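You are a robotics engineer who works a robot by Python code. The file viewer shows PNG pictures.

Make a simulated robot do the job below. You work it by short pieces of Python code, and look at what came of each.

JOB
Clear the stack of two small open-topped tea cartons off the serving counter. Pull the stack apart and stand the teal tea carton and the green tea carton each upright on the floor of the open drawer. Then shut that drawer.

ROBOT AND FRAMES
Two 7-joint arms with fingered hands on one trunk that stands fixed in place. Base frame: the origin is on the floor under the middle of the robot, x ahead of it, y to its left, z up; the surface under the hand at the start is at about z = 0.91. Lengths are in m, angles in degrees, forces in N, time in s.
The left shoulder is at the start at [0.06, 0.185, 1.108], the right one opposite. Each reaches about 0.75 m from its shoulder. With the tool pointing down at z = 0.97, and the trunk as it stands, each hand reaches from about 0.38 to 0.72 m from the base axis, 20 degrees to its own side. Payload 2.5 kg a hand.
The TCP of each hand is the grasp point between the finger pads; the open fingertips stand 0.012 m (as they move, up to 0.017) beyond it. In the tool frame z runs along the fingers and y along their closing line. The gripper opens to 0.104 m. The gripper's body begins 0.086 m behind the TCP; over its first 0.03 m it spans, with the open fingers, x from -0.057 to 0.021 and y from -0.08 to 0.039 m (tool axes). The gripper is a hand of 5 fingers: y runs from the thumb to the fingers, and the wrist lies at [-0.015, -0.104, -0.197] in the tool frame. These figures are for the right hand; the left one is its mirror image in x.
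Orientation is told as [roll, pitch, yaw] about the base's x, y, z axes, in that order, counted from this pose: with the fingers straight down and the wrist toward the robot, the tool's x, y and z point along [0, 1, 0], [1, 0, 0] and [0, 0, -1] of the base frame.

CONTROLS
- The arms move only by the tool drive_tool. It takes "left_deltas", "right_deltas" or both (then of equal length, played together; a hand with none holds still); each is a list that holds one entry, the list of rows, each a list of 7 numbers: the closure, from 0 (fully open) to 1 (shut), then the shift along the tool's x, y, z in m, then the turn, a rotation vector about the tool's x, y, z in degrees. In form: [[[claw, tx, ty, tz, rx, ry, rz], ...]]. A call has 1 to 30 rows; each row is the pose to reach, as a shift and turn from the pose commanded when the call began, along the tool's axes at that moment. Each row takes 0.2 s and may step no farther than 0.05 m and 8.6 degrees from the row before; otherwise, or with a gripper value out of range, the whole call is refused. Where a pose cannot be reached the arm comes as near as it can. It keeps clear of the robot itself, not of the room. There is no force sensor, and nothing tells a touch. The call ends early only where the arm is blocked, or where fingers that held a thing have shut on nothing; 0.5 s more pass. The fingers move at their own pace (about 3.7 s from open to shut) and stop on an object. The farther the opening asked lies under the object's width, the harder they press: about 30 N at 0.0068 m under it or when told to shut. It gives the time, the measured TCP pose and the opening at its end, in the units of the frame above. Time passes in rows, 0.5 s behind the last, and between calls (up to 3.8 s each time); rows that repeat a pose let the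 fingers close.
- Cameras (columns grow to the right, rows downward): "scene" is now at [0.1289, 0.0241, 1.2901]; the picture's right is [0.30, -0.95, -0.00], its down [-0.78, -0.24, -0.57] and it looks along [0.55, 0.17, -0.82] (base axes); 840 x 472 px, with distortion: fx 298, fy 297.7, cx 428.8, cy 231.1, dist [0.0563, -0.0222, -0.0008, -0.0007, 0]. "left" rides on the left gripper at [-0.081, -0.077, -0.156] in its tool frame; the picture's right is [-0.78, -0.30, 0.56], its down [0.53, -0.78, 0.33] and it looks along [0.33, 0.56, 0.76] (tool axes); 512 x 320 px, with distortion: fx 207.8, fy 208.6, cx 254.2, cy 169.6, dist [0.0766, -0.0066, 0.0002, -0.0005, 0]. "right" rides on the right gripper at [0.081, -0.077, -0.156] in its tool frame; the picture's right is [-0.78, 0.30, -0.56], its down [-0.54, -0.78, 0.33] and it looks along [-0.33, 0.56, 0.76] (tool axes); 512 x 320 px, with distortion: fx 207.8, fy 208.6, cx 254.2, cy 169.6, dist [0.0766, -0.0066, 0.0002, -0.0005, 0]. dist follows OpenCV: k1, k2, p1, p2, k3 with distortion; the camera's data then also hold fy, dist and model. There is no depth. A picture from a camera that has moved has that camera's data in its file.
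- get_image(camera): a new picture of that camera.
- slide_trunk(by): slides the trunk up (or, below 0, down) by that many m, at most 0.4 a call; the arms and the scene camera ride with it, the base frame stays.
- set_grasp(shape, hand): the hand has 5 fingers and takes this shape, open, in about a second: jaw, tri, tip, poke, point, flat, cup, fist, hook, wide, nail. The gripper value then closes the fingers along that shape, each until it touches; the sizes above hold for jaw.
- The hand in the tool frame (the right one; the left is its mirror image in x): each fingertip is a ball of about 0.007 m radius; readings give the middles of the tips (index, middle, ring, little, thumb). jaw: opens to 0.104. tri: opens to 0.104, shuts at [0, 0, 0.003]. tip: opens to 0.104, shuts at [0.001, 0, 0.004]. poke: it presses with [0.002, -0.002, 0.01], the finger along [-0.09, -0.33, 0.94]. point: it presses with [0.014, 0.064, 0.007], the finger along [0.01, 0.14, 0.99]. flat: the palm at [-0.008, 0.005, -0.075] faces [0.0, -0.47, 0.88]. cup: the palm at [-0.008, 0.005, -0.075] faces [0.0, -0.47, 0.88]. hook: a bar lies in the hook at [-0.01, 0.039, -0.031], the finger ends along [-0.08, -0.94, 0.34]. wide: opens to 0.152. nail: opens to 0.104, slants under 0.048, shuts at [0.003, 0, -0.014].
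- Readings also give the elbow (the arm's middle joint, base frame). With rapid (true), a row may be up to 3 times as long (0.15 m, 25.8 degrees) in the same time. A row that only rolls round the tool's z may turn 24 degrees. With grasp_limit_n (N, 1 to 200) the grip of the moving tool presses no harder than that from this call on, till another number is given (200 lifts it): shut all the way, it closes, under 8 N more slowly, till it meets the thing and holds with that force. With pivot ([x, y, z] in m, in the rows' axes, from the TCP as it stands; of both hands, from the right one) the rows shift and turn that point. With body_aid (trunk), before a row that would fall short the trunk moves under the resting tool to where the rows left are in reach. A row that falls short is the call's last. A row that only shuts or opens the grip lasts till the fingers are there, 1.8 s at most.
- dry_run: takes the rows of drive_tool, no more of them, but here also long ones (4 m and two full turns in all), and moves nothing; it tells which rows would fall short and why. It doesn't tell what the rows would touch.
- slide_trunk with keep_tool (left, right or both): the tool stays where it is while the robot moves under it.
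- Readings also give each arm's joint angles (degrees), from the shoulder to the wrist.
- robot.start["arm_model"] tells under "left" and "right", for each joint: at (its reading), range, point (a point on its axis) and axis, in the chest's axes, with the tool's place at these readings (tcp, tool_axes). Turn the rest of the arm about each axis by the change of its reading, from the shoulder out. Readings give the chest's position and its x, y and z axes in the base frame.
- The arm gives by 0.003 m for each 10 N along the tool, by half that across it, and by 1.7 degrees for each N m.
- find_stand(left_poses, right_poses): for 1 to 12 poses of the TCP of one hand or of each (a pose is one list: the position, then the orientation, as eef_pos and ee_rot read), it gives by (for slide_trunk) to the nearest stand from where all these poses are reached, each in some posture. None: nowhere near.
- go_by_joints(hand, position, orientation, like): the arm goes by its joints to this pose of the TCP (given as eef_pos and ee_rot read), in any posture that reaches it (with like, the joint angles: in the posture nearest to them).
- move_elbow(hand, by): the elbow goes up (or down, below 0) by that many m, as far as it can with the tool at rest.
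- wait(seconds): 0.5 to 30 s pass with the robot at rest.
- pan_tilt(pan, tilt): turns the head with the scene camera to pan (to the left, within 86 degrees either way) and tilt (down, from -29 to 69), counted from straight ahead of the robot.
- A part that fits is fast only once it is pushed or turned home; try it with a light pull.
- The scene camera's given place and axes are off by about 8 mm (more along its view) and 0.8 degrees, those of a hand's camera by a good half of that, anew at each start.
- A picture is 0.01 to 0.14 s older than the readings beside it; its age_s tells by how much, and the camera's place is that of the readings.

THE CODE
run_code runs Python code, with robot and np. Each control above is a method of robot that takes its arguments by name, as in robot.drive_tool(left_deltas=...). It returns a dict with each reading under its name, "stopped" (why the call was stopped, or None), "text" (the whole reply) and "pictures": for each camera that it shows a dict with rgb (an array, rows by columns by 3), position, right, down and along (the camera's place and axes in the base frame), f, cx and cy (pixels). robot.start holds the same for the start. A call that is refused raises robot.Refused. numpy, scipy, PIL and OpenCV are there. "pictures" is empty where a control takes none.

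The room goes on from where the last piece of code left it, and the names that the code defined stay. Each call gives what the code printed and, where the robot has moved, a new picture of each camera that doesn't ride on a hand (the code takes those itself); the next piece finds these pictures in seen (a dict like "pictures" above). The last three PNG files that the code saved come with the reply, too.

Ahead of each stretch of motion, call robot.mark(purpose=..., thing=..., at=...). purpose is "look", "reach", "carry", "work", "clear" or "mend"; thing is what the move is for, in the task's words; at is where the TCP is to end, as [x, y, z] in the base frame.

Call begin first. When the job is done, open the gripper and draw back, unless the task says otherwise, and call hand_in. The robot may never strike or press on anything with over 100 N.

Request:
begin()

```text
The code runs in /workdir/runs/start0.
t: 0.0
left_eef_pos: [0.3785, 0.2515, 1.2255]
left_ee_rot: [-0.1, 0.1, 0.1]
left_gripper_width: 0.1037
left_shape: jaw
left_fingertips: [[-0.0051, 0.0581, 0.0023], [0.011, 0.0593, 0.0042], [0.0273, 0.061, 0.0005], [0.0438, 0.0566, -0.0188], [-0.0008, -0.0584, 0.0025]]
left_joint angles: [-0.9, 131.7, 41.9, 93.9, 121.4, -84.2, 29.9]
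left_elbow: [0.0756, 0.3752, 1.2968]
right_eef_pos: [0.5063, -0.1494, 1.1818]
right_ee_rot: [0.0, -0.1, 0.1]
right_gripper_width: 0.1034
right_shape: jaw
right_fingertips: [[0.0058, 0.0584, 0.0034], [-0.0102, 0.0597, 0.004], [-0.0282, 0.0592, -0.0001], [-0.0429, 0.0575, -0.0193], [0.0004, -0.0596, 0.002]]
right_joint angles: [116.7, 33.2, -69.9, 77.5, -101.8, 101.9, -138.4]
right_elbow: [0.2684, -0.3201, 1.2238]
trunk travel left (down, up): [-0.663, 0.187]
chest position: [0.003, 0.0005, 1.1078]
chest axes: [[1.0, 0.0004, -0.0032], [-0.0004, 1.0, -0.0005], [0.0032, 0.0005, 1.0]]
head pan, tilt: [17.3, 54.9]
at 0 s; pictures: scene
```

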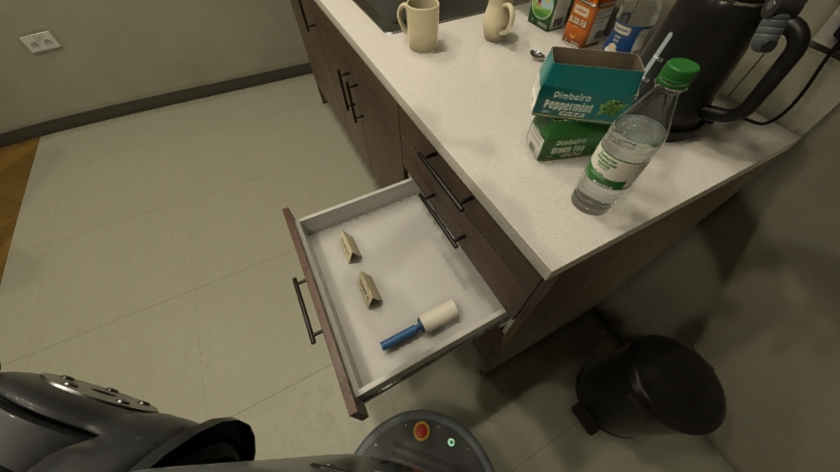

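```python
import cv2, json
from PIL import Image
S=robot.start
print(S.keys())
print(S['arm_model'])
p=S['pictures']['scene']
print({k:v for k,v in p.items() if k!='rgb'})
def save(img,name,crop=None,s=1):
    a=img
    if crop: a=a[crop[1]:crop[3],crop[0]:crop[2]]
    a=cv2.resize(np.ascontiguousarray(a),None,fx=s,fy=s,interpolation=cv2.INTER_CUBIC)
    Image.fromarray(a).save(name)
save(p['rgb'],'s0.png',s=2)
L0=robot.get_image(camera='left');R0=robot.get_image(camera='right')
print(L0['text'])
save(L0['pictures']['left']['rgb'],'l0.png',s=2)
save(R0['pictures']['right']['rgb'],'r0.png',s=2)
```

```text
dict_keys(['stopped', 'text', 't', 'left_eef_pos', 'left_ee_rot', 'left_gripper_width', 'left_shape', 'left_fingertips', 'left_joint angles', 'left_elbow', 'right_eef_pos', 'right_ee_rot', 'right_gripper_width', 'right_shape', 'right_fingertips', 'right_joint angles', 'right_elbow', 'trunk travel left (down, up)', 'chest position', 'chest axes', 'head pan, tilt', 'pictures', 'arm_model'])
{'left': {'at': [-0.86, 131.7, 41.93, 93.93, 121.37, -84.23, 29.92], 'range': [[-66.0, 170.0], [-23.0, 147.0], [-147.0, 147.0], [2.0, 144.0], [-164.0, 164.0], [-115.0, 115.0], [-172.0, 172.0]], 'point': [[0.0564, 0.1242, 0.0002], [0.0564, 0.1844, 0.0002], [0.0571, 0.2449, 0.0542], [0.0736, 0.377, 0.1897], [0.1357, 0.3509, 0.2399], [0.2654, 0.2651, 0.3167], [0.2987, 0.2652, 0.273]], 'axis': [[0.0, -1.0, -0.0005], [0.9999, 0.0, -0.0119], [-0.0079, -0.7463, -0.6656], [0.6616, 0.4952, -0.5631], [-0.7475, 0.4949, -0.4431], [-0.3949, -0.8675, -0.3025], [-0.6065, -0.0011, 0.7951]], 'slides': [False, False, False, False, False, False, False], 'tcp': [0.371, 0.2503, 0.1201], 'tool_axes': [[-0.0019, 1.0, 0.0], [1.0, 0.0019, 0.0059], [0.0059, 0.0, -1.0]]}, 'right': {'at': [116.74, 33.21, -69.9,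 77.52, -101.81, 101.91, -138.45], 'range': [[-66.0, 170.0], [-23.0, 147.0], [-147.0, 147.0], [2.0, 144.0], [-164.0, 164.0], [-115.0, 115.0], [-172.0, 172.0]], 'point': [[0.0564, -0.1254, 0.0001], [0.0564, -0.1856, 0.0], [0.1169, -0.23, 0.0307], [0.2639, -0.3178, 0.1131], [0.3144, -0.279, 0.1678], [0.3937, -0.1665, 0.2734], [0.427, -0.1665, 0.2296]], 'axis': [[0.0, -1.0, -0.0005], [0.4529, 0.0005, -0.8916], [0.746, -0.5479, 0.3786], [-0.5931, -0.288, 0.7519], [0.4569, 0.6485, 0.6088], [-0.5275, 0.7487, -0.4016], [0.6065, 0.0009, -0.7951]], 'slides': [False, False, False, False, False, False, False], 'tcp': [0.4993, -0.1513, 0.0768], 'tool_axes': [[-0.0002, 1.0, 0.001], [1.0, 0.0002, 0.0059], [0.0059, 0.001, -1.0]]}}
{'position': array([0.1289, 0.0241, 1.2901]), 'right': array([ 2.983e-01, -9.545e-01, -4.000e-04]), 'down': array([-0.7826, -0.2443, -0.5726]), 'along': array([ 0.5464,  0.1711, -0.8198]), 'f': 298.0, 'cx': 428.8, 'cy': 231.1, 'fy': 297.7, 'dist': array([ 0.0563, -0.0222, -0.0008, -0.0007,  0.    ]), 'model': 'radial', 'age_s': 0.029}
taken
at 0 s; pictures: s0.png, l0.png, r0.png
```

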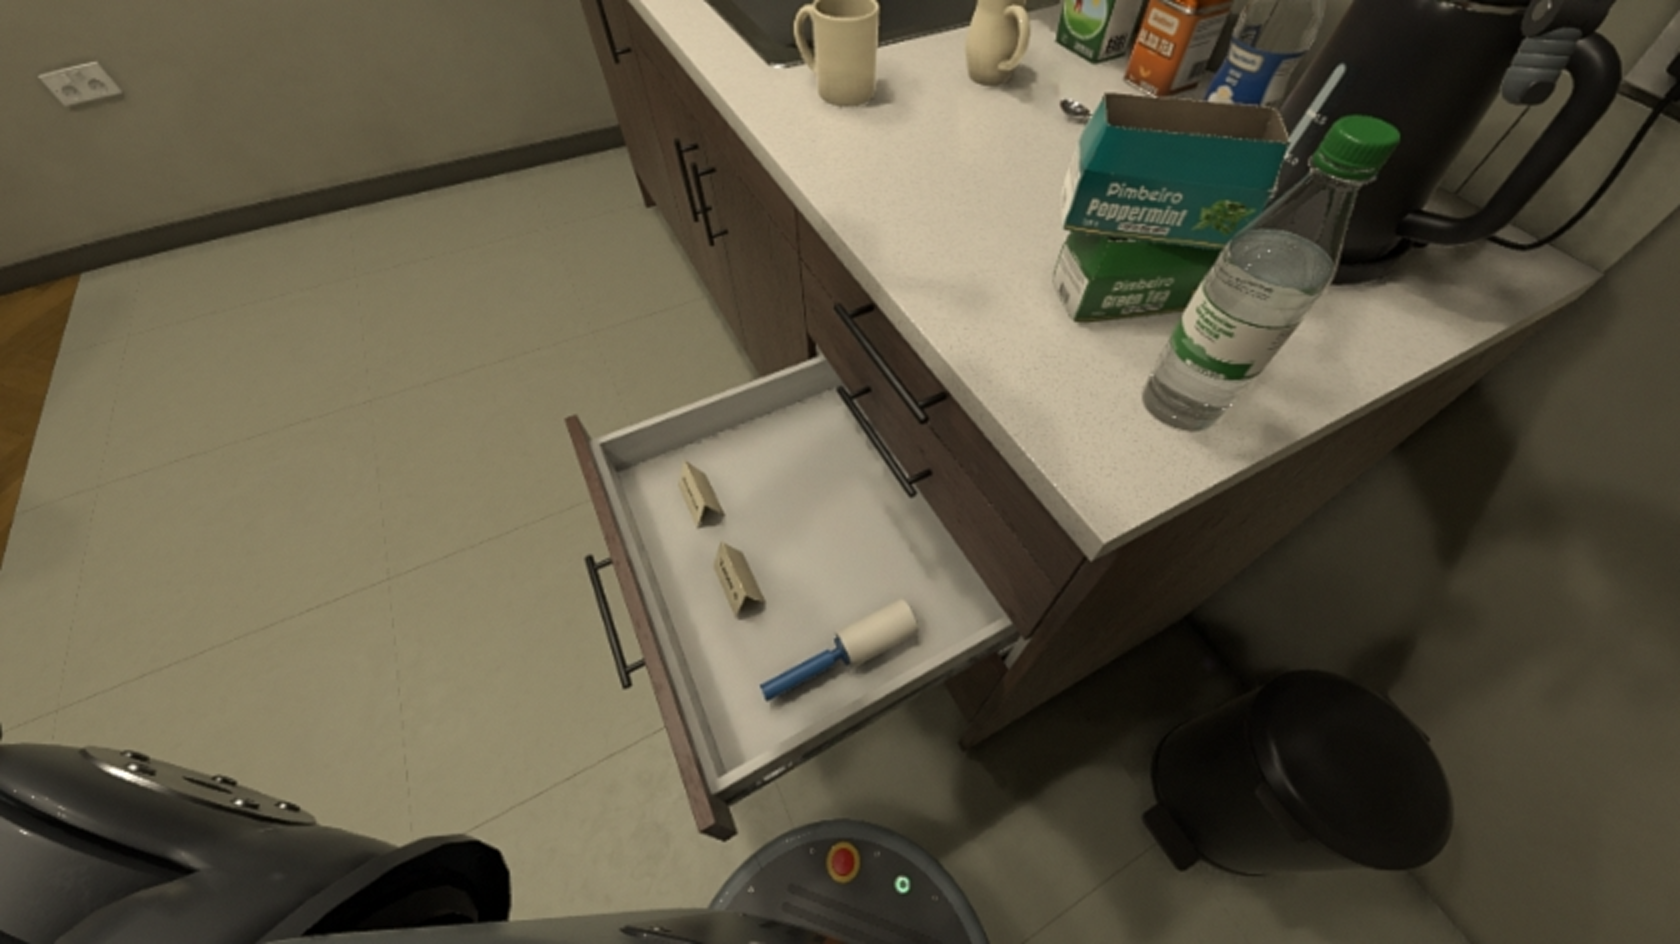

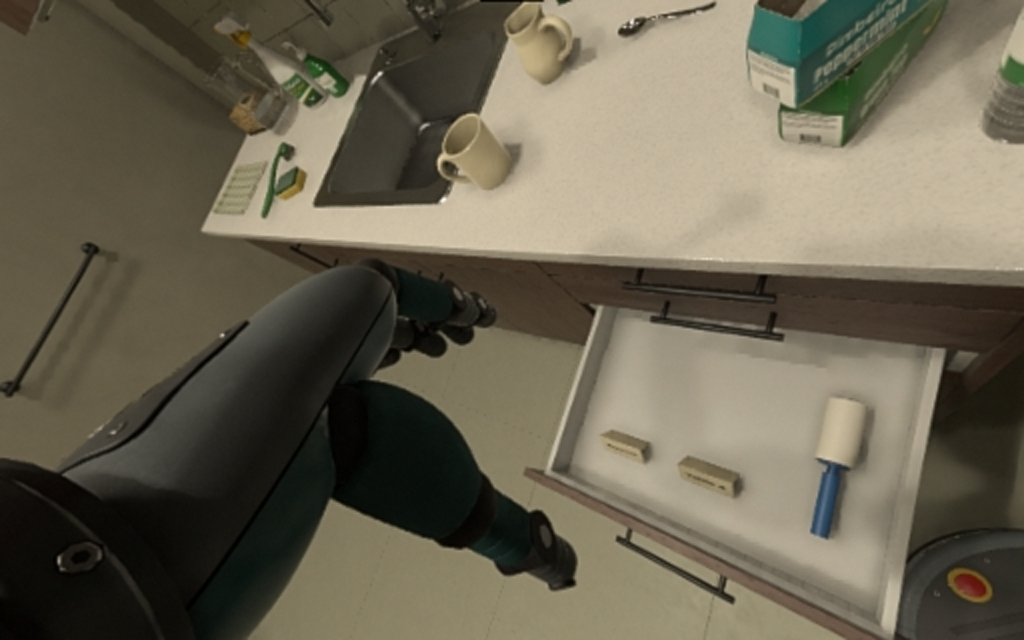

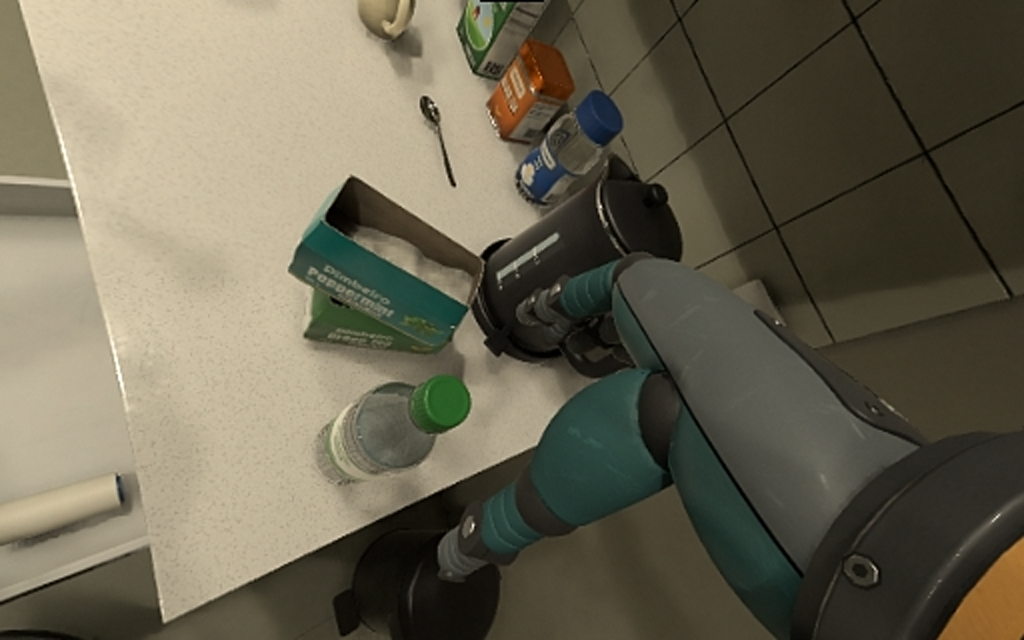

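```python
PS=S['pictures']['scene'];PL=L0['pictures']['left'];PR=R0['pictures']['right']
for q in (PL,PR): print({k:v for k,v in q.items() if k!='rgb'})
def K(p): return np.array([[p['f'],0,p['cx']],[0,p.get('fy',p['f']),p['cy']],[0,0,1.]])
def Rm(p): return np.array([p['right'],p['down'],p['along']]).T
def ray(p,u,v):
    x=cv2.undistortPointsIter(np.array([[[u,v]]],float),K(p),np.array(p['dist'],float),None,None,(3,100,1e-9))[0,0]
    d=Rm(p)@np.array([x[0],x[1],1.]);return np.array(p['position']),d/np.linalg.norm(d)
def onz(p,u,v,z):
    o,d=ray(p,u,v);return o+d*(z-o[2])/d[2]
def proj(p,X):
    X=np.atleast_2d(np.array(X,float));c=(X-p['position'])@Rm(p)
    return cv2.projectPoints(c,np.zeros(3),np.zeros(3),K(p),np.array(p['dist'],float))[0][:,0]
def tri(*obs):
    A=np.zeros((3,3));b=np.zeros(3);rs=[]
    for p,u,v in obs:
        o,d=ray(p,u,v);M=np.eye(3)-np.outer(d,d);A+=M;b+=M@o;rs.append((o,M))
    X=np.linalg.solve(A,b);return X,[round(float(np.linalg.norm(M@(X-o))),4) for o,M in rs]
def grid(p,name,crop,s,step=10,gain=1.0,pts=None):
    a=p['rgb'][crop[1]:crop[3],crop[0]:crop[2]]
    if gain!=1: a=(255*(a/255.)**(1/gain)).astype(np.uint8)
    a=cv2.resize(np.ascontiguousarray(a),None,fx=s,fy=s,interpolation=cv2.INTER_CUBIC)
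    for x in range((crop[0]//step+1)*step,crop[2],step):
        X=int((x-crop[0]+.5)*s);cv2.line(a,(X,0),(X,7),(255,255,0),1);cv2.putText(a,str(x),(X-12,20),0,.38,(255,255,0),1)
        for y in range((crop[1]//step+1)*step,crop[3],step):
            Y=int((y-crop[1]+.5)*s);cv2.circle(a,(X,Y),1,(255,0,255),-1)
    for y in range((crop[1]//step+1)*step,crop[3],step):
        Y=int((y-crop[1]+.5)*s);cv2.line(a,(0,Y),(7,Y),(255,255,0),1);cv2.putText(a,str(y),(9,Y+4),0,.38,(255,255,0),1)
    if pts is not None:
        for poly in pts:
            uv=proj(p,poly);uv=((uv-np.array(crop[:2])+.5)*s).astype(np.int32)
            if len(uv)==1: cv2.circle(a,tuple(int(t) for t in uv[0]),4,(255,0,0),1)
            else: cv2.polylines(a,[uv],False,(255,0,0),1,cv2.LINE_AA)
    Image.fromarray(a).save(name)
np.set_printoptions(precision=4,suppress=True)
grid(PS,'a.png',(510,30,710,220),6,gain=1.4)
grid(PR,'b.png',(135,75,265,205),9,gain=1.4)
grid(PL,'c.png',(360,0,512,90),9,gain=1.4)
```

```text
{'position': array([0.302 , 0.1719, 1.3809]), 'right': array([-0.2939, -0.777 , -0.5567]), 'down': array([-0.778 ,  0.5328, -0.3328]), 'along': array([ 0.5552,  0.3354, -0.7611]), 'f': 207.8, 'cx': 254.2, 'cy': 169.6, 'fy': 208.6, 'dist': array([ 0.0766, -0.0066,  0.0002, -0.0005,  0.    ]), 'model': 'radial', 'age_s': 0.022}
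{'position': array([ 0.429 , -0.0684,  1.3384]), 'right': array([ 0.2961, -0.7763,  0.5566]), 'down': array([-0.778 , -0.5341, -0.3309]), 'along': array([ 0.5541, -0.335 , -0.762 ]), 'f': 207.8, 'cx': 254.2, 'cy': 169.6, 'fy': 208.6, 'dist': array([ 0.0766, -0.0066,  0.0002, -0.0005,  0.    ]), 'model': 'radial', 'age_s': 0.017}
at 0 s; pictures: a.png, b.png, c.png
```

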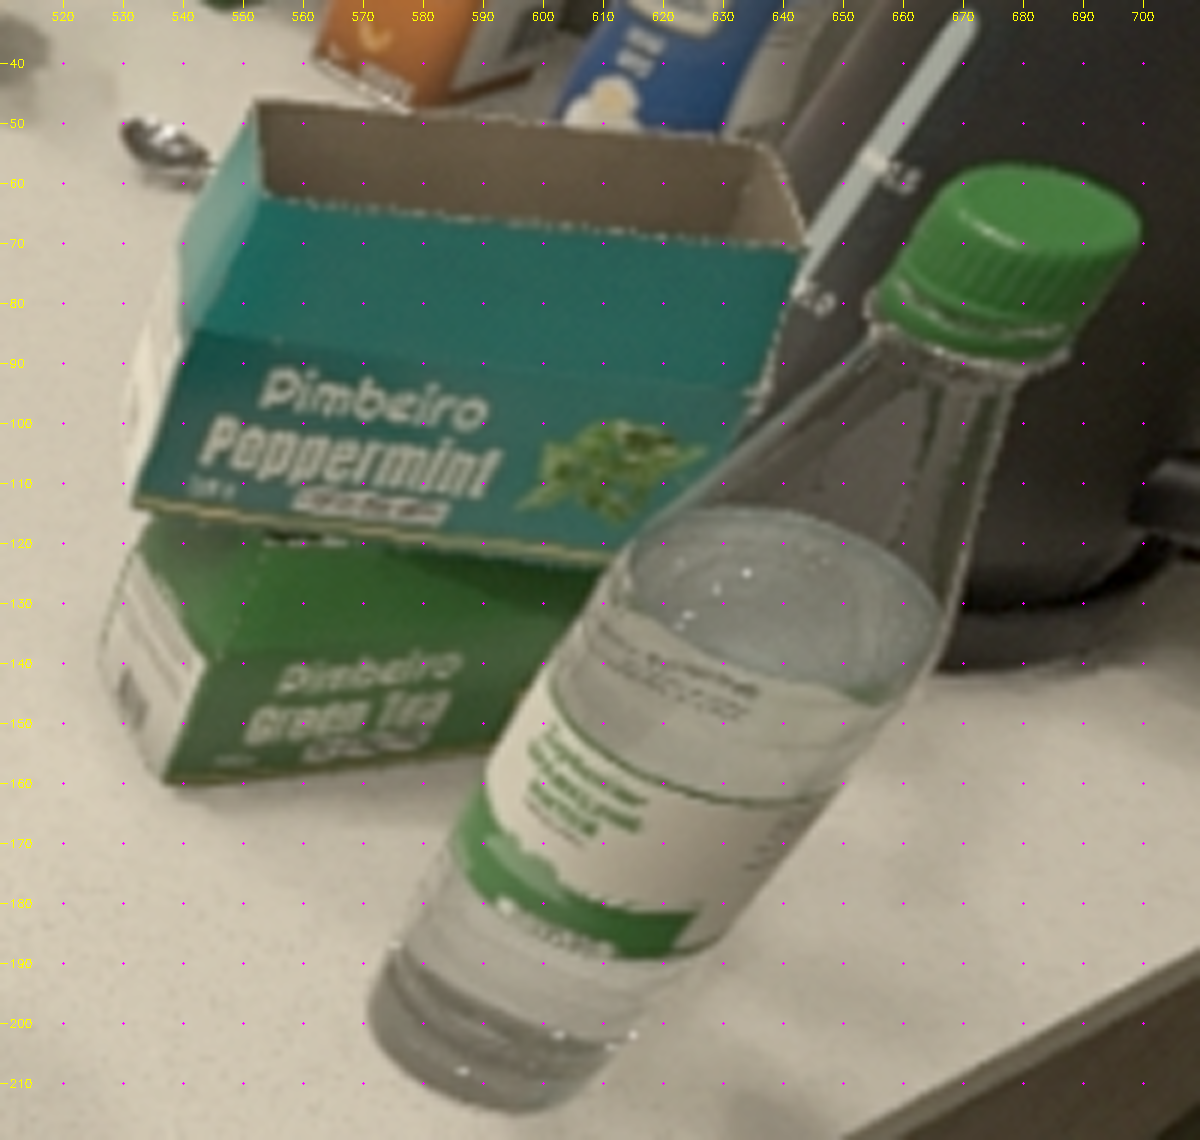

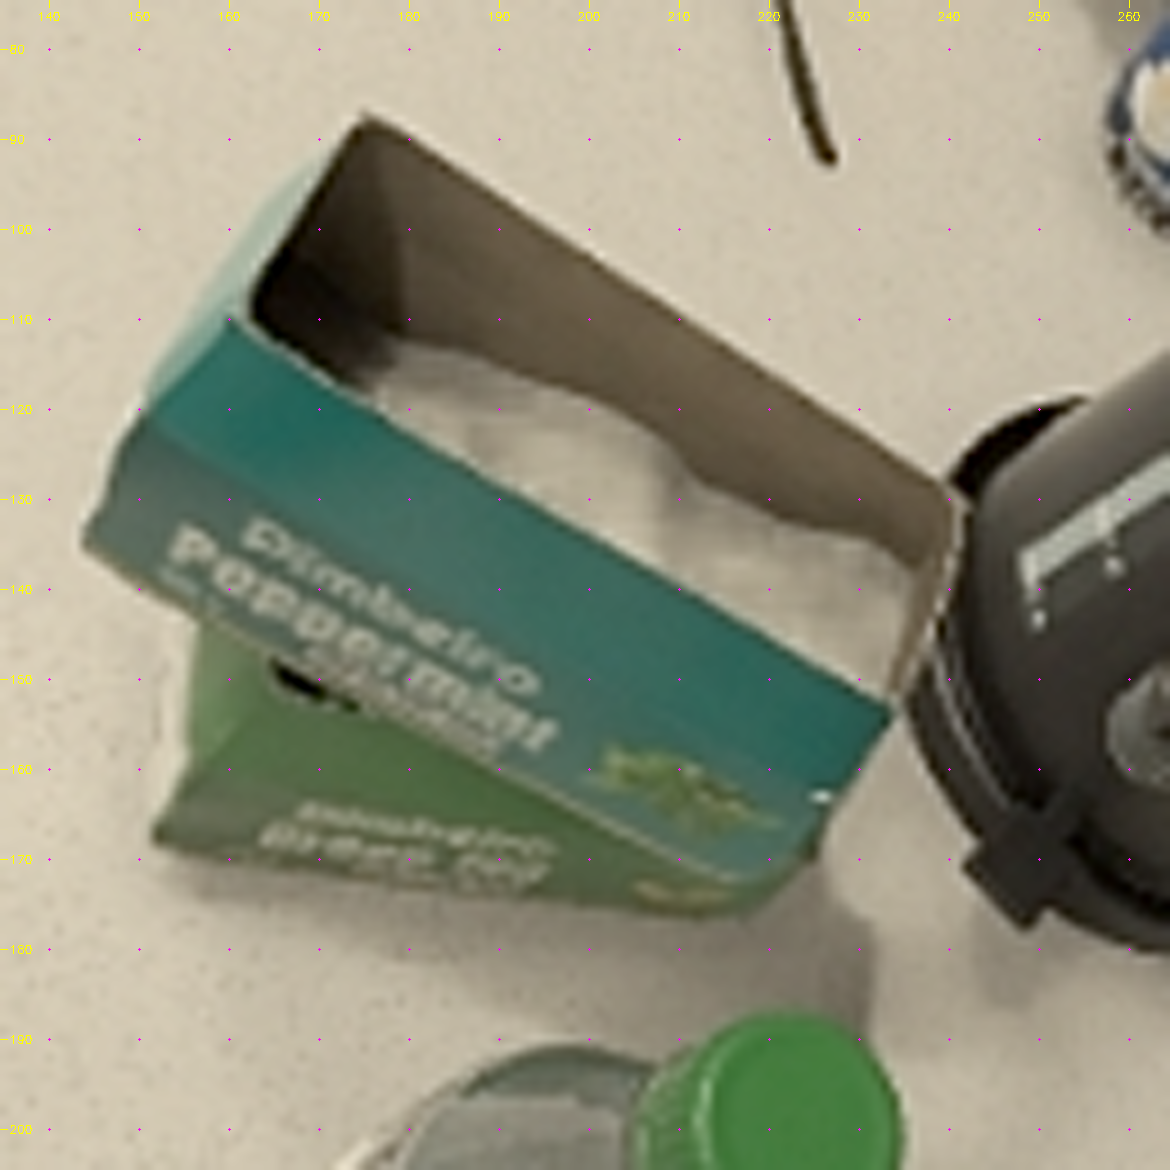

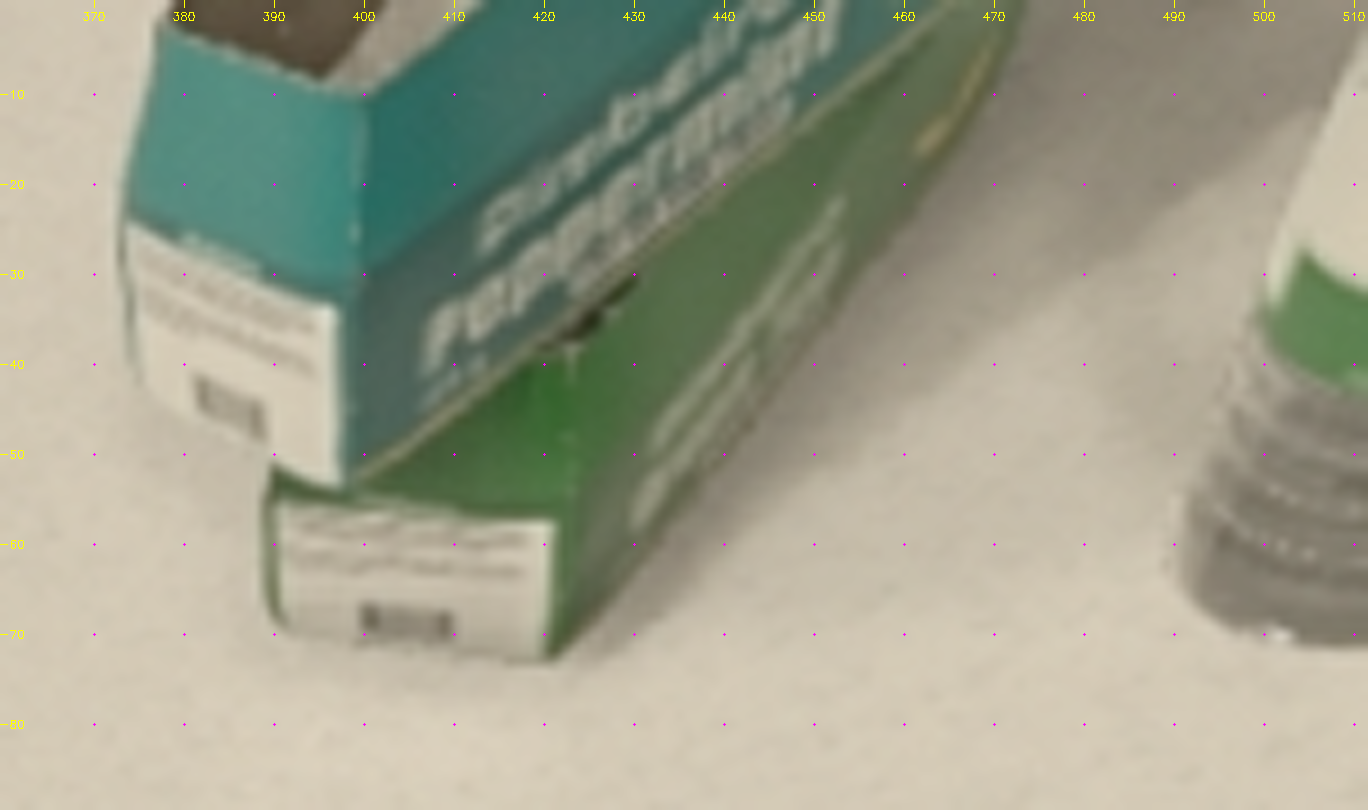

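```python
pts={
'teal top near-left':[(PS,553.3,62),(PR,160.8,109.5),(PL,399.8,10)],
'teal top far-left':[(PS,552,46),(PR,175,87),(PL,377,2)],
'teal top near-right':[(PS,644,71),(PR,234.5,153)],
'teal top far-right':[(PS,637,53.5),(PR,242,130)],
'teal mid near-left':[(PS,542,84.5),(PR,150.5,120.5),(PL,398.5,31)],
'teal bot near-left':[(PS,531.5,114),(PR,143.5,135.5),(PL,398,54.5)],
'teal bot near-right':[(PR,217,173.5),(PS,623,124.5)],
'teal mid near-right':[(PS,636.5,95),(PR,226,163)],
'green bot near-left':[(PS,537,160.5),(PR,151.5,168.5),(PL,421,73)],
'green mid near-left':[(PS,544.5,138.5),(PR,156.5,161),(PL,422.8,56)],
'green top near-left':[(PS,554,120.5),(PR,164.5,151.5),(PL,423,38)],
'bottle cap':[(PS,683.5,64.5),(PR,223.7,198)],
'counter corner':[(PS,550,272),(PR,82.5,310)],
}
for k,v in pts.items(): print(k,*tri(*v))
grid(PS,'a.png',(270,160,540,430),4,gain=1.4)
grid(PL,'b.png',(250,120,490,320),5,gain=1.4)
grid(PR,'c.png',(0,60,130,320),4,gain=1.4)
```

```text
teal top near-left [ 0.6202 -0.019   1.0691] [0.0063, 0.0031, 0.0047]
teal top far-left [ 0.6697 -0.0134  1.0689] [0.0066, 0.0033, 0.005]
teal top near-right [ 0.6352 -0.1413  1.063 ] [0.0037, 0.0037]
teal top far-right [ 0.6885 -0.136   1.0619] [0.0038, 0.0038]
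teal mid near-left [ 0.615  -0.0133  1.0382] [0.0065, 0.0029, 0.005]
teal bot near-left [ 0.6144 -0.0115  0.9881] [0.0063, 0.0029, 0.0052]
teal bot near-right [ 0.6287 -0.1515  0.9832] [0.0015, 0.0015]
teal mid near-right [ 0.6289 -0.1456  1.0321] [0.0017, 0.0017]
green bot near-left [ 0.6049 -0.0472  0.905 ] [0.0072, 0.0028, 0.0061]
green mid near-left [ 0.6024 -0.0466  0.955 ] [0.0082, 0.0049, 0.0057]
green top near-left [ 0.6107 -0.0504  0.9869] [0.0077, 0.0038, 0.0067]
bottle cap [ 0.5278 -0.1377  1.1228] [0.0021, 0.0021]
counter corner [ 0.3775 -0.0887  0.8903] [0.0028, 0.0028]
at 0 s; pictures: a.png, b.png, c.png
```

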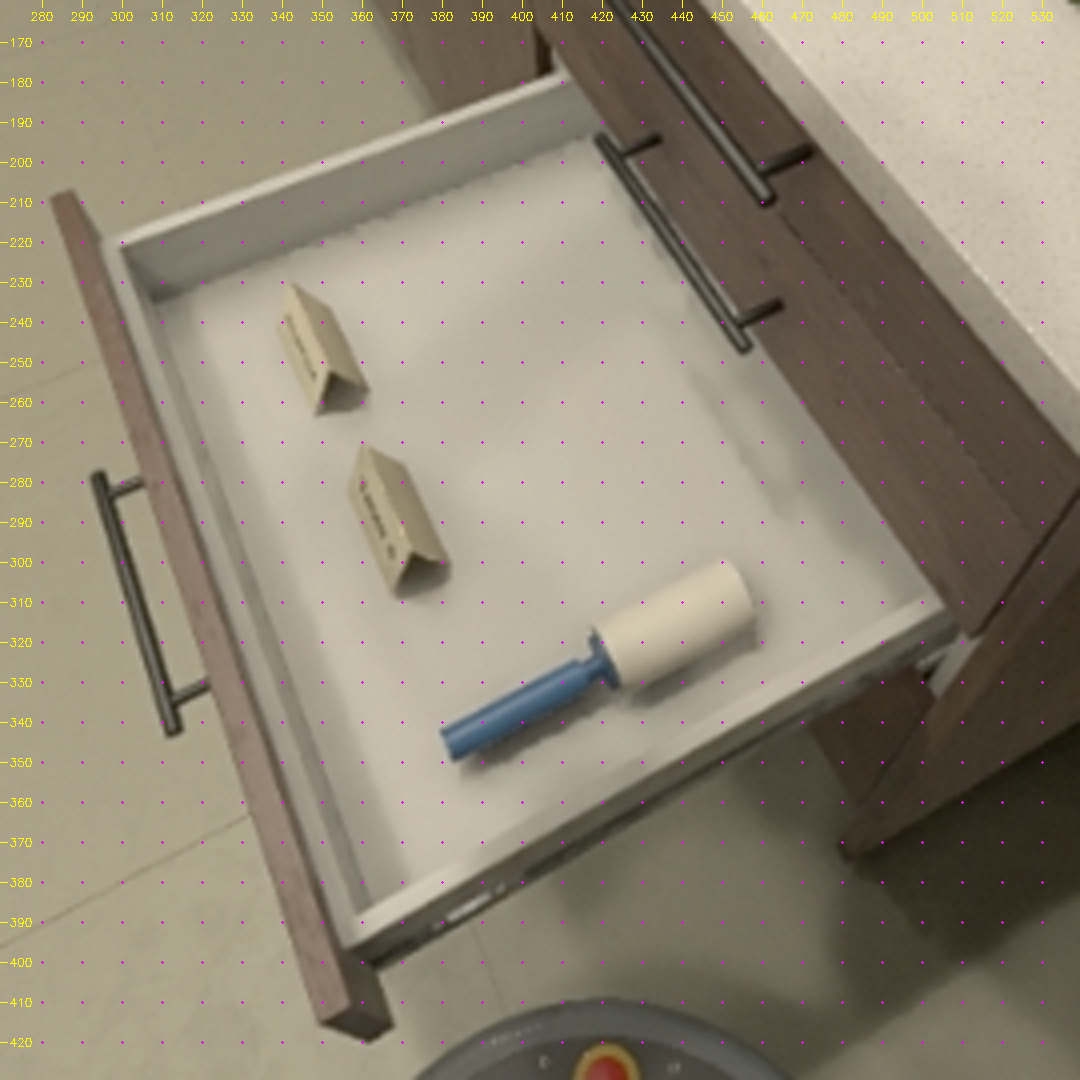

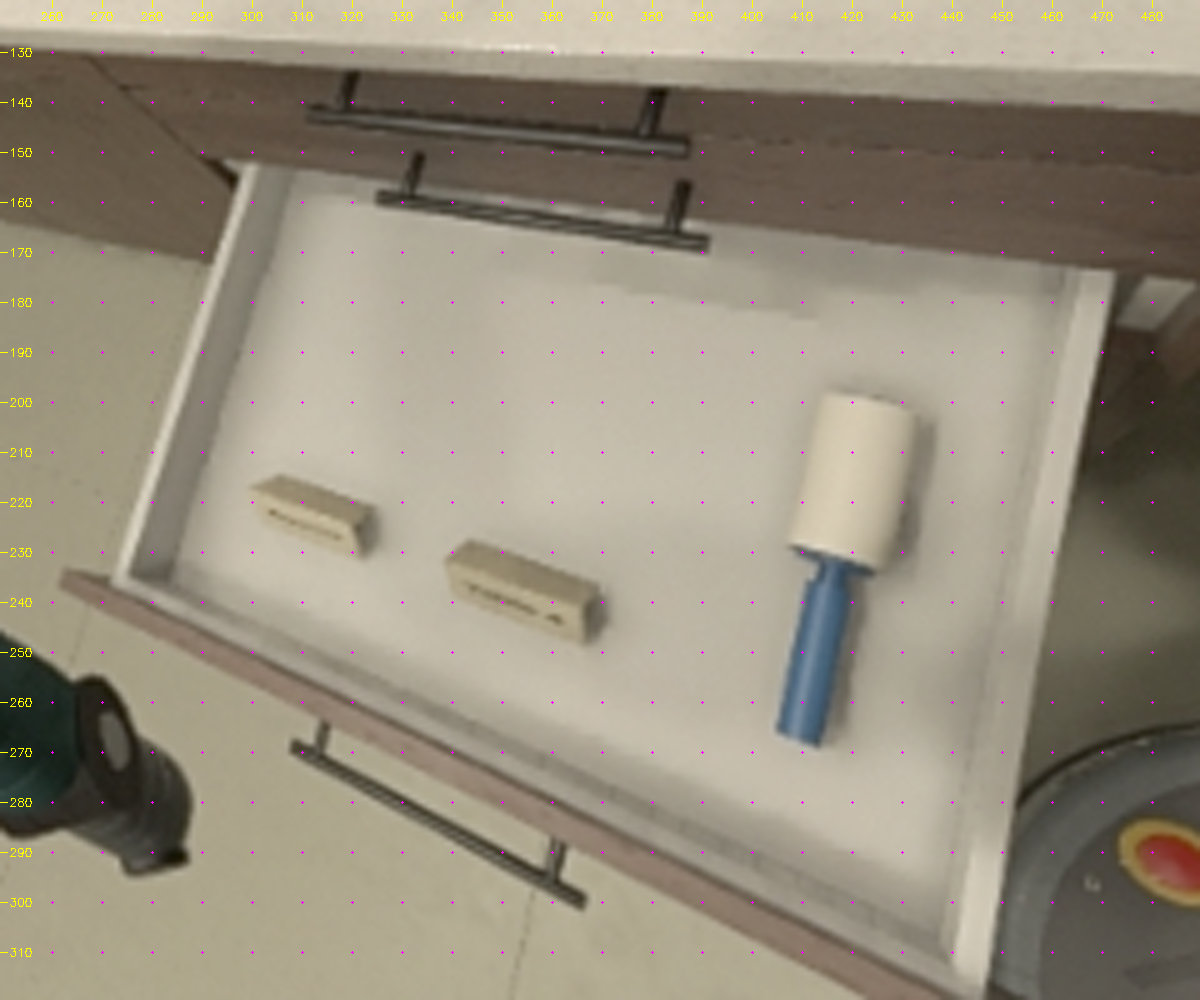

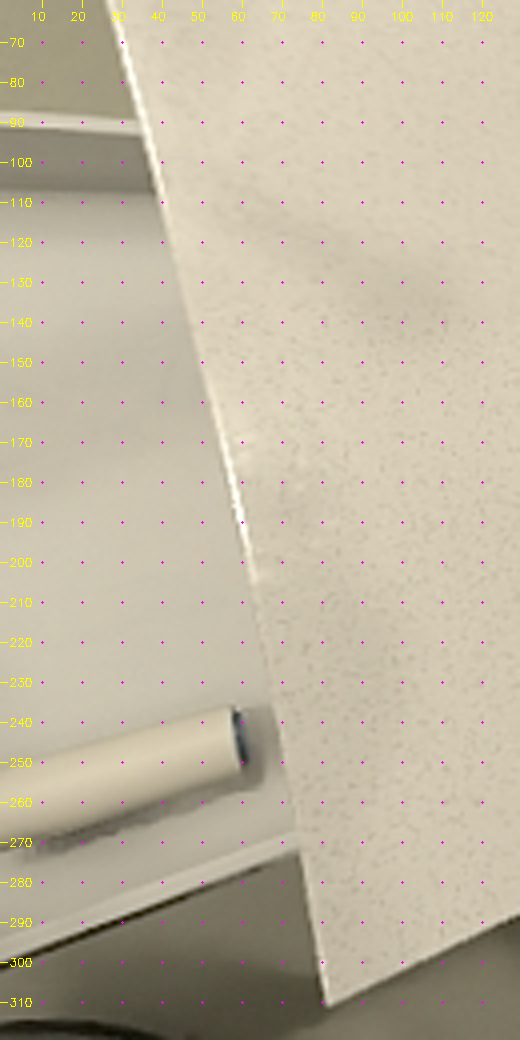

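```python
pts.pop('teal bot near-right');pts.pop('teal mid near-right')
pts.update({
'front top far outer':[(PS,282.3,209.5),(PL,261.3,237)],
'front top far inner':[(PS,287.8,207.3),(PL,263,233.3)],
'handle far':[(PS,294,278),(PL,308.2,268.7)],
'handle near':[(PS,313,343),(PL,366.5,300)],
'h2 far':[(PS,419.3,193.5),(PL,325,159)],
'h2 near':[(PS,456,247),(PL,391.3,168.3)],
'h1 near':[(PS,461.8,210),(PL,387.5,149.3)],
'h1 far':[(PS,419,153),(PL,311,142.2)],
'wall top inner corner':[(PS,299.5,221),(PL,275.3,235)],
'floor corner':[(PS,308,235),(PL,284.5,234.5)],
'card1 ridge far':[(PS,342.5,230.5),(PL,300,217)],
'card1 ridge near':[(PS,352.5,252),(PL,320,224)],
'card1 foot near front':[(PS,348.5,263),(PL,322,231)],
'card1 foot near back':[(PS,361.7,257),(PL,324.5,221)],
'card2 ridge far':[(PS,360.7,270.5),(PL,338.7,231.7)],
'card2 ridge near':[(PS,372.3,298),(PL,366,240.5)],
'card2 foot near front':[(PS,368.3,308.7),(PL,366.8,248.5)],
'card2 foot near back':[(PS,382,301.5),(PL,369.5,236)],
'roller end':[(PS,381.5,346),(PL,409.3,267.3)],
'roller neck':[(PS,420.5,325),(PL,416,232.5)],
'roller tip':[(PS,455,306.5),(PL,423.7,200),(PR,59.3,244)],
})
from scipy.optimize import least_squares
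from scipy.spatial.transform import Rotation as Rot
def corr(p,c):
    q=dict(p);R=Rm(p);U,_,Vt=np.linalg.svd(R);R=U@Vt
    q['position']=np.array(p['position'])+R@c[:3];R2=R@Rot.from_rotvec(c[3:6]).as_matrix()
    q['right'],q['down'],q['along']=R2.T;return q
PS['cam']='scene';PL['cam']='left';PR['cam']='right'
cams=['scene','left','right']
def bundle(pts,zfix={},verbose=True):
    names=list(pts);X0=np.array([tri(*pts[n])[0] for n in names])
    sg=np.concatenate([[.005,.005,.008]+[np.radians(.5)]*3]+[[.003,.003,.004]+[np.radians(.3)]*3]*2)
    def res(x):
        C={c:x[6*i:6*i+6] for i,c in enumerate(cams)};X=x[18:].reshape(-1,3);r=list(x[:18]/sg);cache={}
        for n,Xi in zip(names,X):
            for p,u,v in pts[n]:
                if id(p) not in cache: cache[id(p)]=corr(p,C[p['cam']])
                r+=list((proj(cache[id(p)],Xi)[0]-[u,v])/0.7)
            if n in zfix: r.append((Xi[2]-zfix[n][0])/zfix[n][1])
        return np.array(r)
    s=least_squares(res,np.concatenate([np.zeros(18),X0.ravel()]),loss='soft_l1',f_scale=2,x_scale=0.01)
    C={c:s.x[6*i:6*i+6] for i,c in enumerate(cams)};X=dict(zip(names,s.x[18:].reshape(-1,3)))
    if verbose:
        for c in C: print(c,C[c][:3],np.degrees(C[c][3:]))
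        for n in names: print(n,X[n],[np.round(proj(corr(p,C[p['cam']]),X[n])[0]-[u,v],1).tolist() for p,u,v in pts[n]])
    return C,X
C,X=bundle(pts,{'green bot near-left':(.91,.005),'counter corner':(.91,.005)})
```

```text
scene [ 0.0052 -0.0027  0.0073] [0.3481 0.6646 0.0732]
left [ 0.0003  0.0012 -0.0011] [-0.2567  0.0716  0.1892]
right [-0.0002 -0.0006 -0.0027] [ 0.0907  0.0004 -0.0387]
teal top near-left [ 0.6171 -0.0205  1.072 ] [[0.1, -0.1], [-0.0, 0.2], [-0.1, -0.0]]
teal top far-left [ 0.6661 -0.0151  1.0719] [[0.0, -0.1], [-0.0, 0.1], [-0.1, 0.0]]
teal top near-right [ 0.6304 -0.1417  1.0698] [[0.1, 0.1], [-0.1, -0.1]]
teal top far-right [ 0.6817 -0.1365  1.0696] [[-0.0, -0.0], [0.0, 0.0]]
teal mid near-left [ 0.6116 -0.0148  1.0418] [[-0.1, -0.1], [0.0, 0.2], [-0.1, -0.1]]
teal bot near-left [ 0.6108 -0.013   0.9929] [[-0.5, 0.1], [0.1, 0.0], [0.1, -0.3]]
green bot near-left [ 0.6011 -0.0482  0.9115] [[-0.2, 0.1], [0.1, -0.0], [0.0, -0.2]]
green mid near-left [ 0.5993 -0.0476  0.9599] [[0.8, 0.6], [-0.6, -1.0], [0.1, -0.1]]
green top near-left [ 0.6071 -0.0515  0.9912] [[0.7, -0.1], [-0.0, -0.5], [0.2, 0.8]]
bottle cap [ 0.5256 -0.1382  1.1269] [[-0.4, -0.2], [0.4, 0.4]]
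counter corner [ 0.3777 -0.089   0.9058] [[0.3, -0.0], [-0.2, -0.1]]
front top far outer [0.5671 0.6116 0.5703] [[-0.1, 0.0], [0.1, -0.1]]
front top far inner [0.5744 0.5936 0.579 ] [[-0.0, 0.0], [0.0, -0.1]]
handle far [0.3936 0.4895 0.5128] [[-0.1, 0.1], [0.1, -0.2]]
handle near [0.2523 0.3502 0.509 ] [[0.0, -0.0], [-0.0, 0.0]]
h2 far [0.6796 0.2088 0.6581] [[-0.0, 0.0], [0.0, -0.0]]
h2 near [0.5366 0.0663 0.6582] [[0.1, -0.0], [-0.0, 0.1]]
h1 near [0.5354 0.0663 0.8043] [[-0.0, 0.0], [0.0, -0.0]]
h1 far [0.6839 0.2089 0.7985] [[-0.3, 0.1], [0.1, -0.3]]
wall top inner corner [0.5517 0.5511 0.5554] [[-0.3, 0.1], [0.2, -0.4]]
floor corner [0.5513 0.5444 0.4856] [[0.6, -0.2], [-0.4, 1.0]]
card1 ridge far [0.5786 0.4303 0.5208] [[0.1, -0.0], [-0.1, 0.1]]
card1 ridge near [0.5175 0.3681 0.5177] [[0.1, -0.0], [-0.1, 0.2]]
card1 foot near front [0.5021 0.3852 0.468 ] [[0.1, -0.0], [-0.0, 0.1]]
card1 foot near back [0.5335 0.3557 0.4678] [[-0.1, 0.0], [0.0, -0.1]]
card2 ridge far [0.4623 0.3153 0.529 ] [[-0.2, 0.1], [0.1, -0.3]]
card2 ridge near [0.4013 0.2535 0.5171] [[0.5, -0.2], [-0.3, 0.7]]
card2 foot near front [0.3853 0.2685 0.4655] [[-0.1, 0.0], [0.0, -0.1]]
card2 foot near back [0.4169 0.2387 0.4659] [[0.3, -0.1], [-0.2, 0.4]]
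roller end [0.2956 0.1873 0.4995] [[-0.1, 0.0], [0.1, -0.2]]
roller neck [0.3744 0.1103 0.497 ] [[-0.3, 0.1], [0.2, -0.4]]
roller tip [0.4478 0.0357 0.5069] [[-0.4, -0.4], [-0.0, 0.2], [0.4, 0.5]]
at 0 s; pictures: none, as the robot has not moved
```

```python
cS,cL,cR=corr(PS,C['scene']),corr(PL,C['left']),corr(PR,C['right'])
th=np.radians(44.8);U=np.array([np.cos(th),np.sin(th),0]);V=np.array([np.sin(th),-np.cos(th),0]);Z=np.array([0,0,1.])
def uv(P): return np.array([P@U,P@V,P[2]])
def xyz(u,v,z): return u*U+v*V+z*Z
for n in X: print(n,uv(X[n]))
def ortho(p,z,xr,yr,name,res=0.0008,gain=1.3,frame=None,step=0.05):
    # image up = first axis, image left = second axis
    a=np.arange(xr[1],xr[0],-res);b=np.arange(yr[1],yr[0],-res)
    A,B=np.meshgrid(a,b,indexing='ij')
    e1,e2=frame if frame else (np.array([1.,0,0]),np.array([0,1.,0]))
    P=A[...,None]*e1+B[...,None]*e2+z*Z
    m=proj(p,P.reshape(-1,3)).reshape(A.shape+(2,)).astype(np.float32)
    im=cv2.remap(p['rgb'],m[...,0],m[...,1],cv2.INTER_CUBIC);im=(255*(im/255.)**(1/gain)).astype(np.uint8)
    for x in np.arange(np.ceil(xr[0]/step)*step,xr[1],step):
        Y=int((xr[1]-x)/res);cv2.putText(im,'%.2f'%x,(2,Y+4),0,.4,(255,255,0),1)
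        for y in np.arange(np.ceil(yr[0]/step)*step,yr[1],step):
            cv2.drawMarker(im,(int((yr[1]-y)/res),Y),(255,0,255),0,7,1)
    for y in np.arange(np.ceil(yr[0]/step)*step,yr[1],step): cv2.putText(im,'%.2f'%y,(int((yr[1]-y)/res)-15,12),0,.4,(255,255,0),1)
    Image.fromarray(im).save(name)
ortho(cS,0.468,(-.12,.45),(.18,.88),'a.png',frame=(V,U))
ortho(cL,0.468,(-.12,.45),(.18,.88),'b.png',frame=(V,U))
ortho(cR,0.91,(.35,1.0),(-.4,.3),'c.png')
```

```text
teal top near-left [0.4234 0.4493 1.072 ]
teal top far-left [0.462  0.4801 1.0719]
teal top near-right [0.3475 0.5447 1.0698]
teal top far-right [0.3876 0.5772 1.0696]
teal mid near-left [0.4236 0.4415 1.0418]
teal bot near-left [0.4243 0.4396 0.9929]
green bot near-left [0.3926 0.4578 0.9115]
green mid near-left [0.3917 0.4561 0.9599]
green top near-left [0.3945 0.4643 0.9912]
bottle cap [0.2756 0.4684 1.1269]
counter corner [0.2053 0.3293 0.9058]
front top far outer [ 0.8333 -0.0344  0.5703]
front top far inner [ 0.8259 -0.0165  0.579 ]
handle far [ 0.6242 -0.07    0.5128]
handle near [ 0.4258 -0.0707  0.509 ]
h2 far [0.6293 0.3307 0.6581]
h2 near [0.4275 0.3311 0.6582]
h1 near [0.4267 0.3302 0.8043]
h1 far [0.6324 0.3337 0.7985]
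wall top inner corner [ 0.7797 -0.0023  0.5554]
floor corner [0.7748 0.0022 0.4856]
card1 ridge far [0.7137 0.1024 0.5208]
card1 ridge near [0.6266 0.1035 0.5177]
card1 foot near front [0.6277 0.0804 0.468 ]
card1 foot near back [0.6292 0.1235 0.4678]
card2 ridge far [0.5502 0.1021 0.529 ]
card2 ridge near [0.4634 0.1029 0.5171]
card2 foot near front [0.4626 0.081  0.4655]
card2 foot near back [0.464  0.1244 0.4659]
roller end [0.3417 0.0754 0.4995]
roller neck [0.3434 0.1856 0.497 ]
roller tip [0.3429 0.2902 0.5069]
at 0 s; pictures: a.png, b.png, c.png
```

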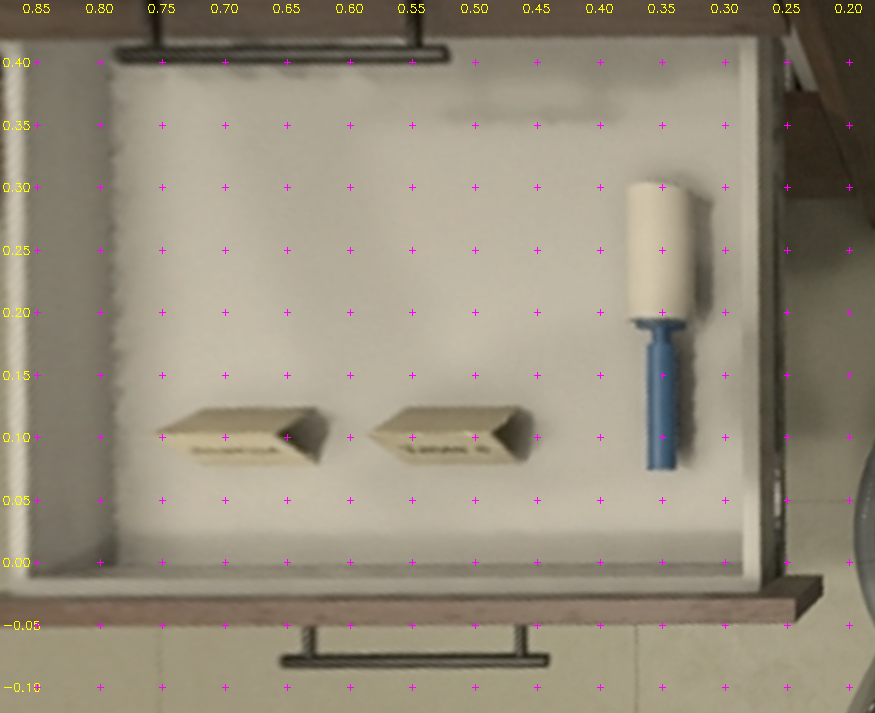

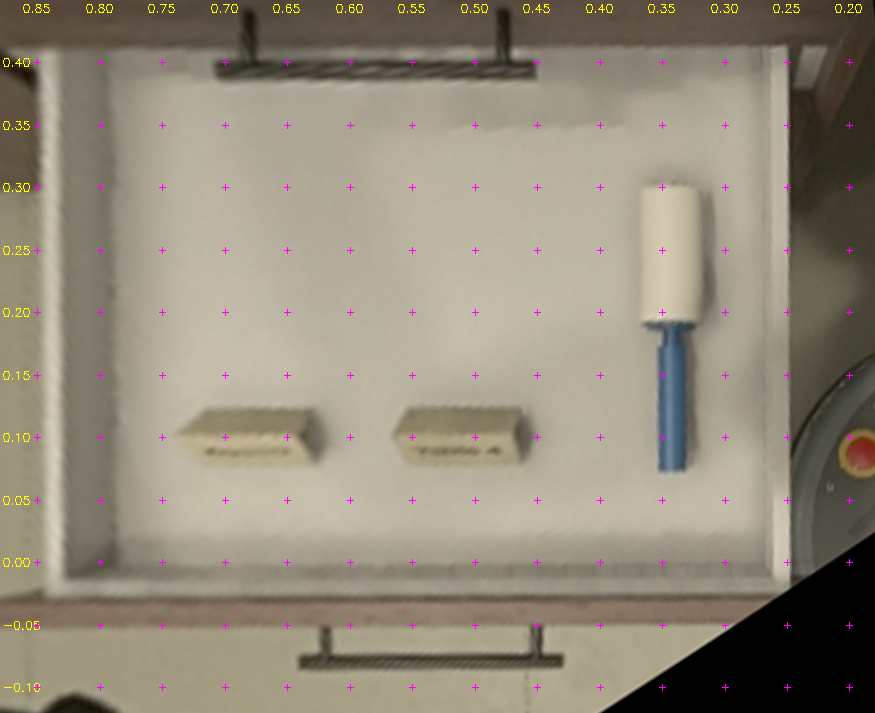

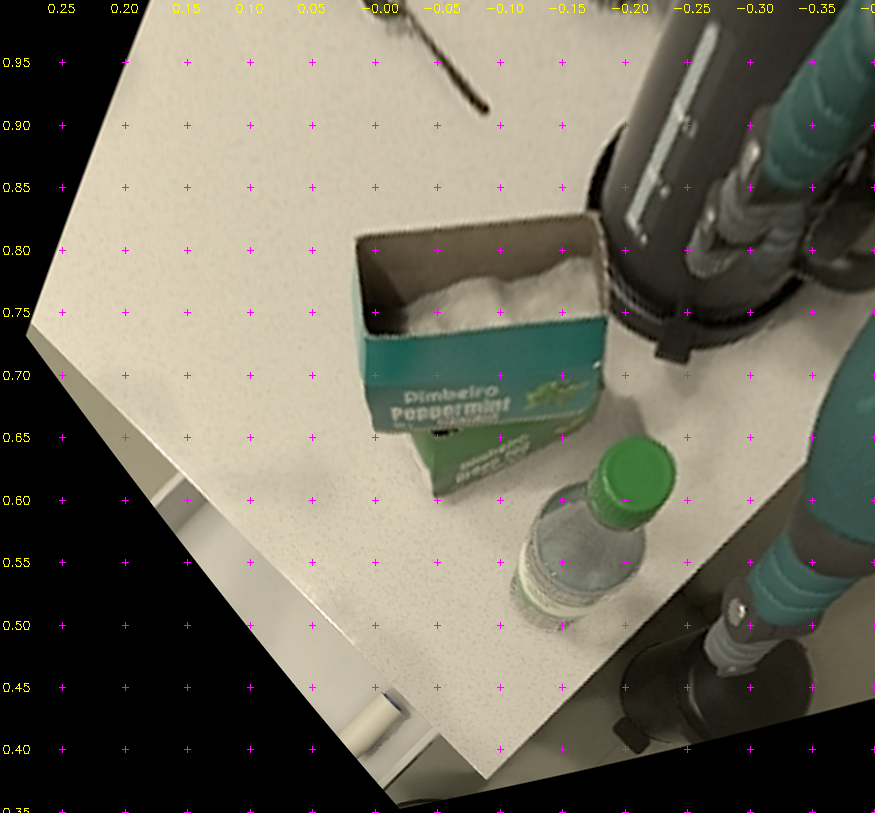

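```python
R0m=np.array([[0,1,0],[1,0,0],[0,0,-1.]])
def Rof(rpy): return Rot.from_euler('xyz',rpy,degrees=True).as_matrix()@R0m
def rpyof(R): return Rot.from_matrix(R@R0m.T).as_euler('xyz',degrees=True)
def plane(p,o,e1,e2,r1,r2,name,res=0.00025,gain=1.8,step=.02):
    a=np.arange(r1[0],r1[1],res);b=np.arange(r2[0],r2[1],res);A,B=np.meshgrid(a,b)
    P=o+A[...,None]*e1+B[...,None]*e2
    m=proj(p,P.reshape(-1,3)).reshape(A.shape+(2,)).astype(np.float32)
    im=cv2.remap(p['rgb'],m[...,0],m[...,1],cv2.INTER_CUBIC);im=(255*(im/255.)**(1/gain)).astype(np.uint8)
    for x in np.arange(np.ceil(r1[0]/step)*step,r1[1],step):
        cv2.putText(im,'%.2f'%x,(int((x-r1[0])/res)-15,12),0,.4,(255,255,0),1)
        for y in np.arange(np.ceil(r2[0]/step)*step,r2[1],step): cv2.drawMarker(im,(int((x-r1[0])/res),int((y-r2[0])/res)),(255,0,255),0,7,1)
    for y in np.arange(np.ceil(r2[0]/step)*step,r2[1],step): cv2.putText(im,'%.2f'%y,(2,int((y-r2[0])/res)+4),0,.4,(255,255,0),1)
    Image.fromarray(im).save(name)
Rr=Rof(S['right_ee_rot']);pr=np.array(S['right_eef_pos'])
plane(PR,pr+Rr[:,0]*.006,Rr[:,1],Rr[:,2],(-.11,.11),(-.16,.03),'a.png')
def carton(cx,cy,yaw,z0,dims):
    w,l,h1,wt,lt,h=dims;a=np.radians(yaw);s=np.array([np.cos(a),np.sin(a),0]);t=np.array([-np.sin(a),np.cos(a),0]);c=np.array([cx,cy,z0])
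    ring=lambda w,l,z:np.array([c+i*w/2*s+j*l/2*t+z*Z for i,j in((-1,1),(1,1),(1,-1),(-1,-1),(-1,1))])
    r=[ring(w,l,0),ring(w,l,h1),ring(wt,lt,h)]
    return r+[np.array([q[i] for q in r]) for i in range(4)]
dims=(.062,.135,.049,.051,.123,.080)
teal=carton(.6488,-.0775,6.6,.992,dims);green=carton(.6605,-.0925,28.5,.9115,dims)
grid(cR,'b.png',(135,75,265,205),7,gain=1.4,pts=teal+green)
grid(cL,'c.png',(360,0,512,90),7,gain=1.4,pts=teal+green)
```

```text
at 0 s; pictures: a.png, b.png, c.png
```

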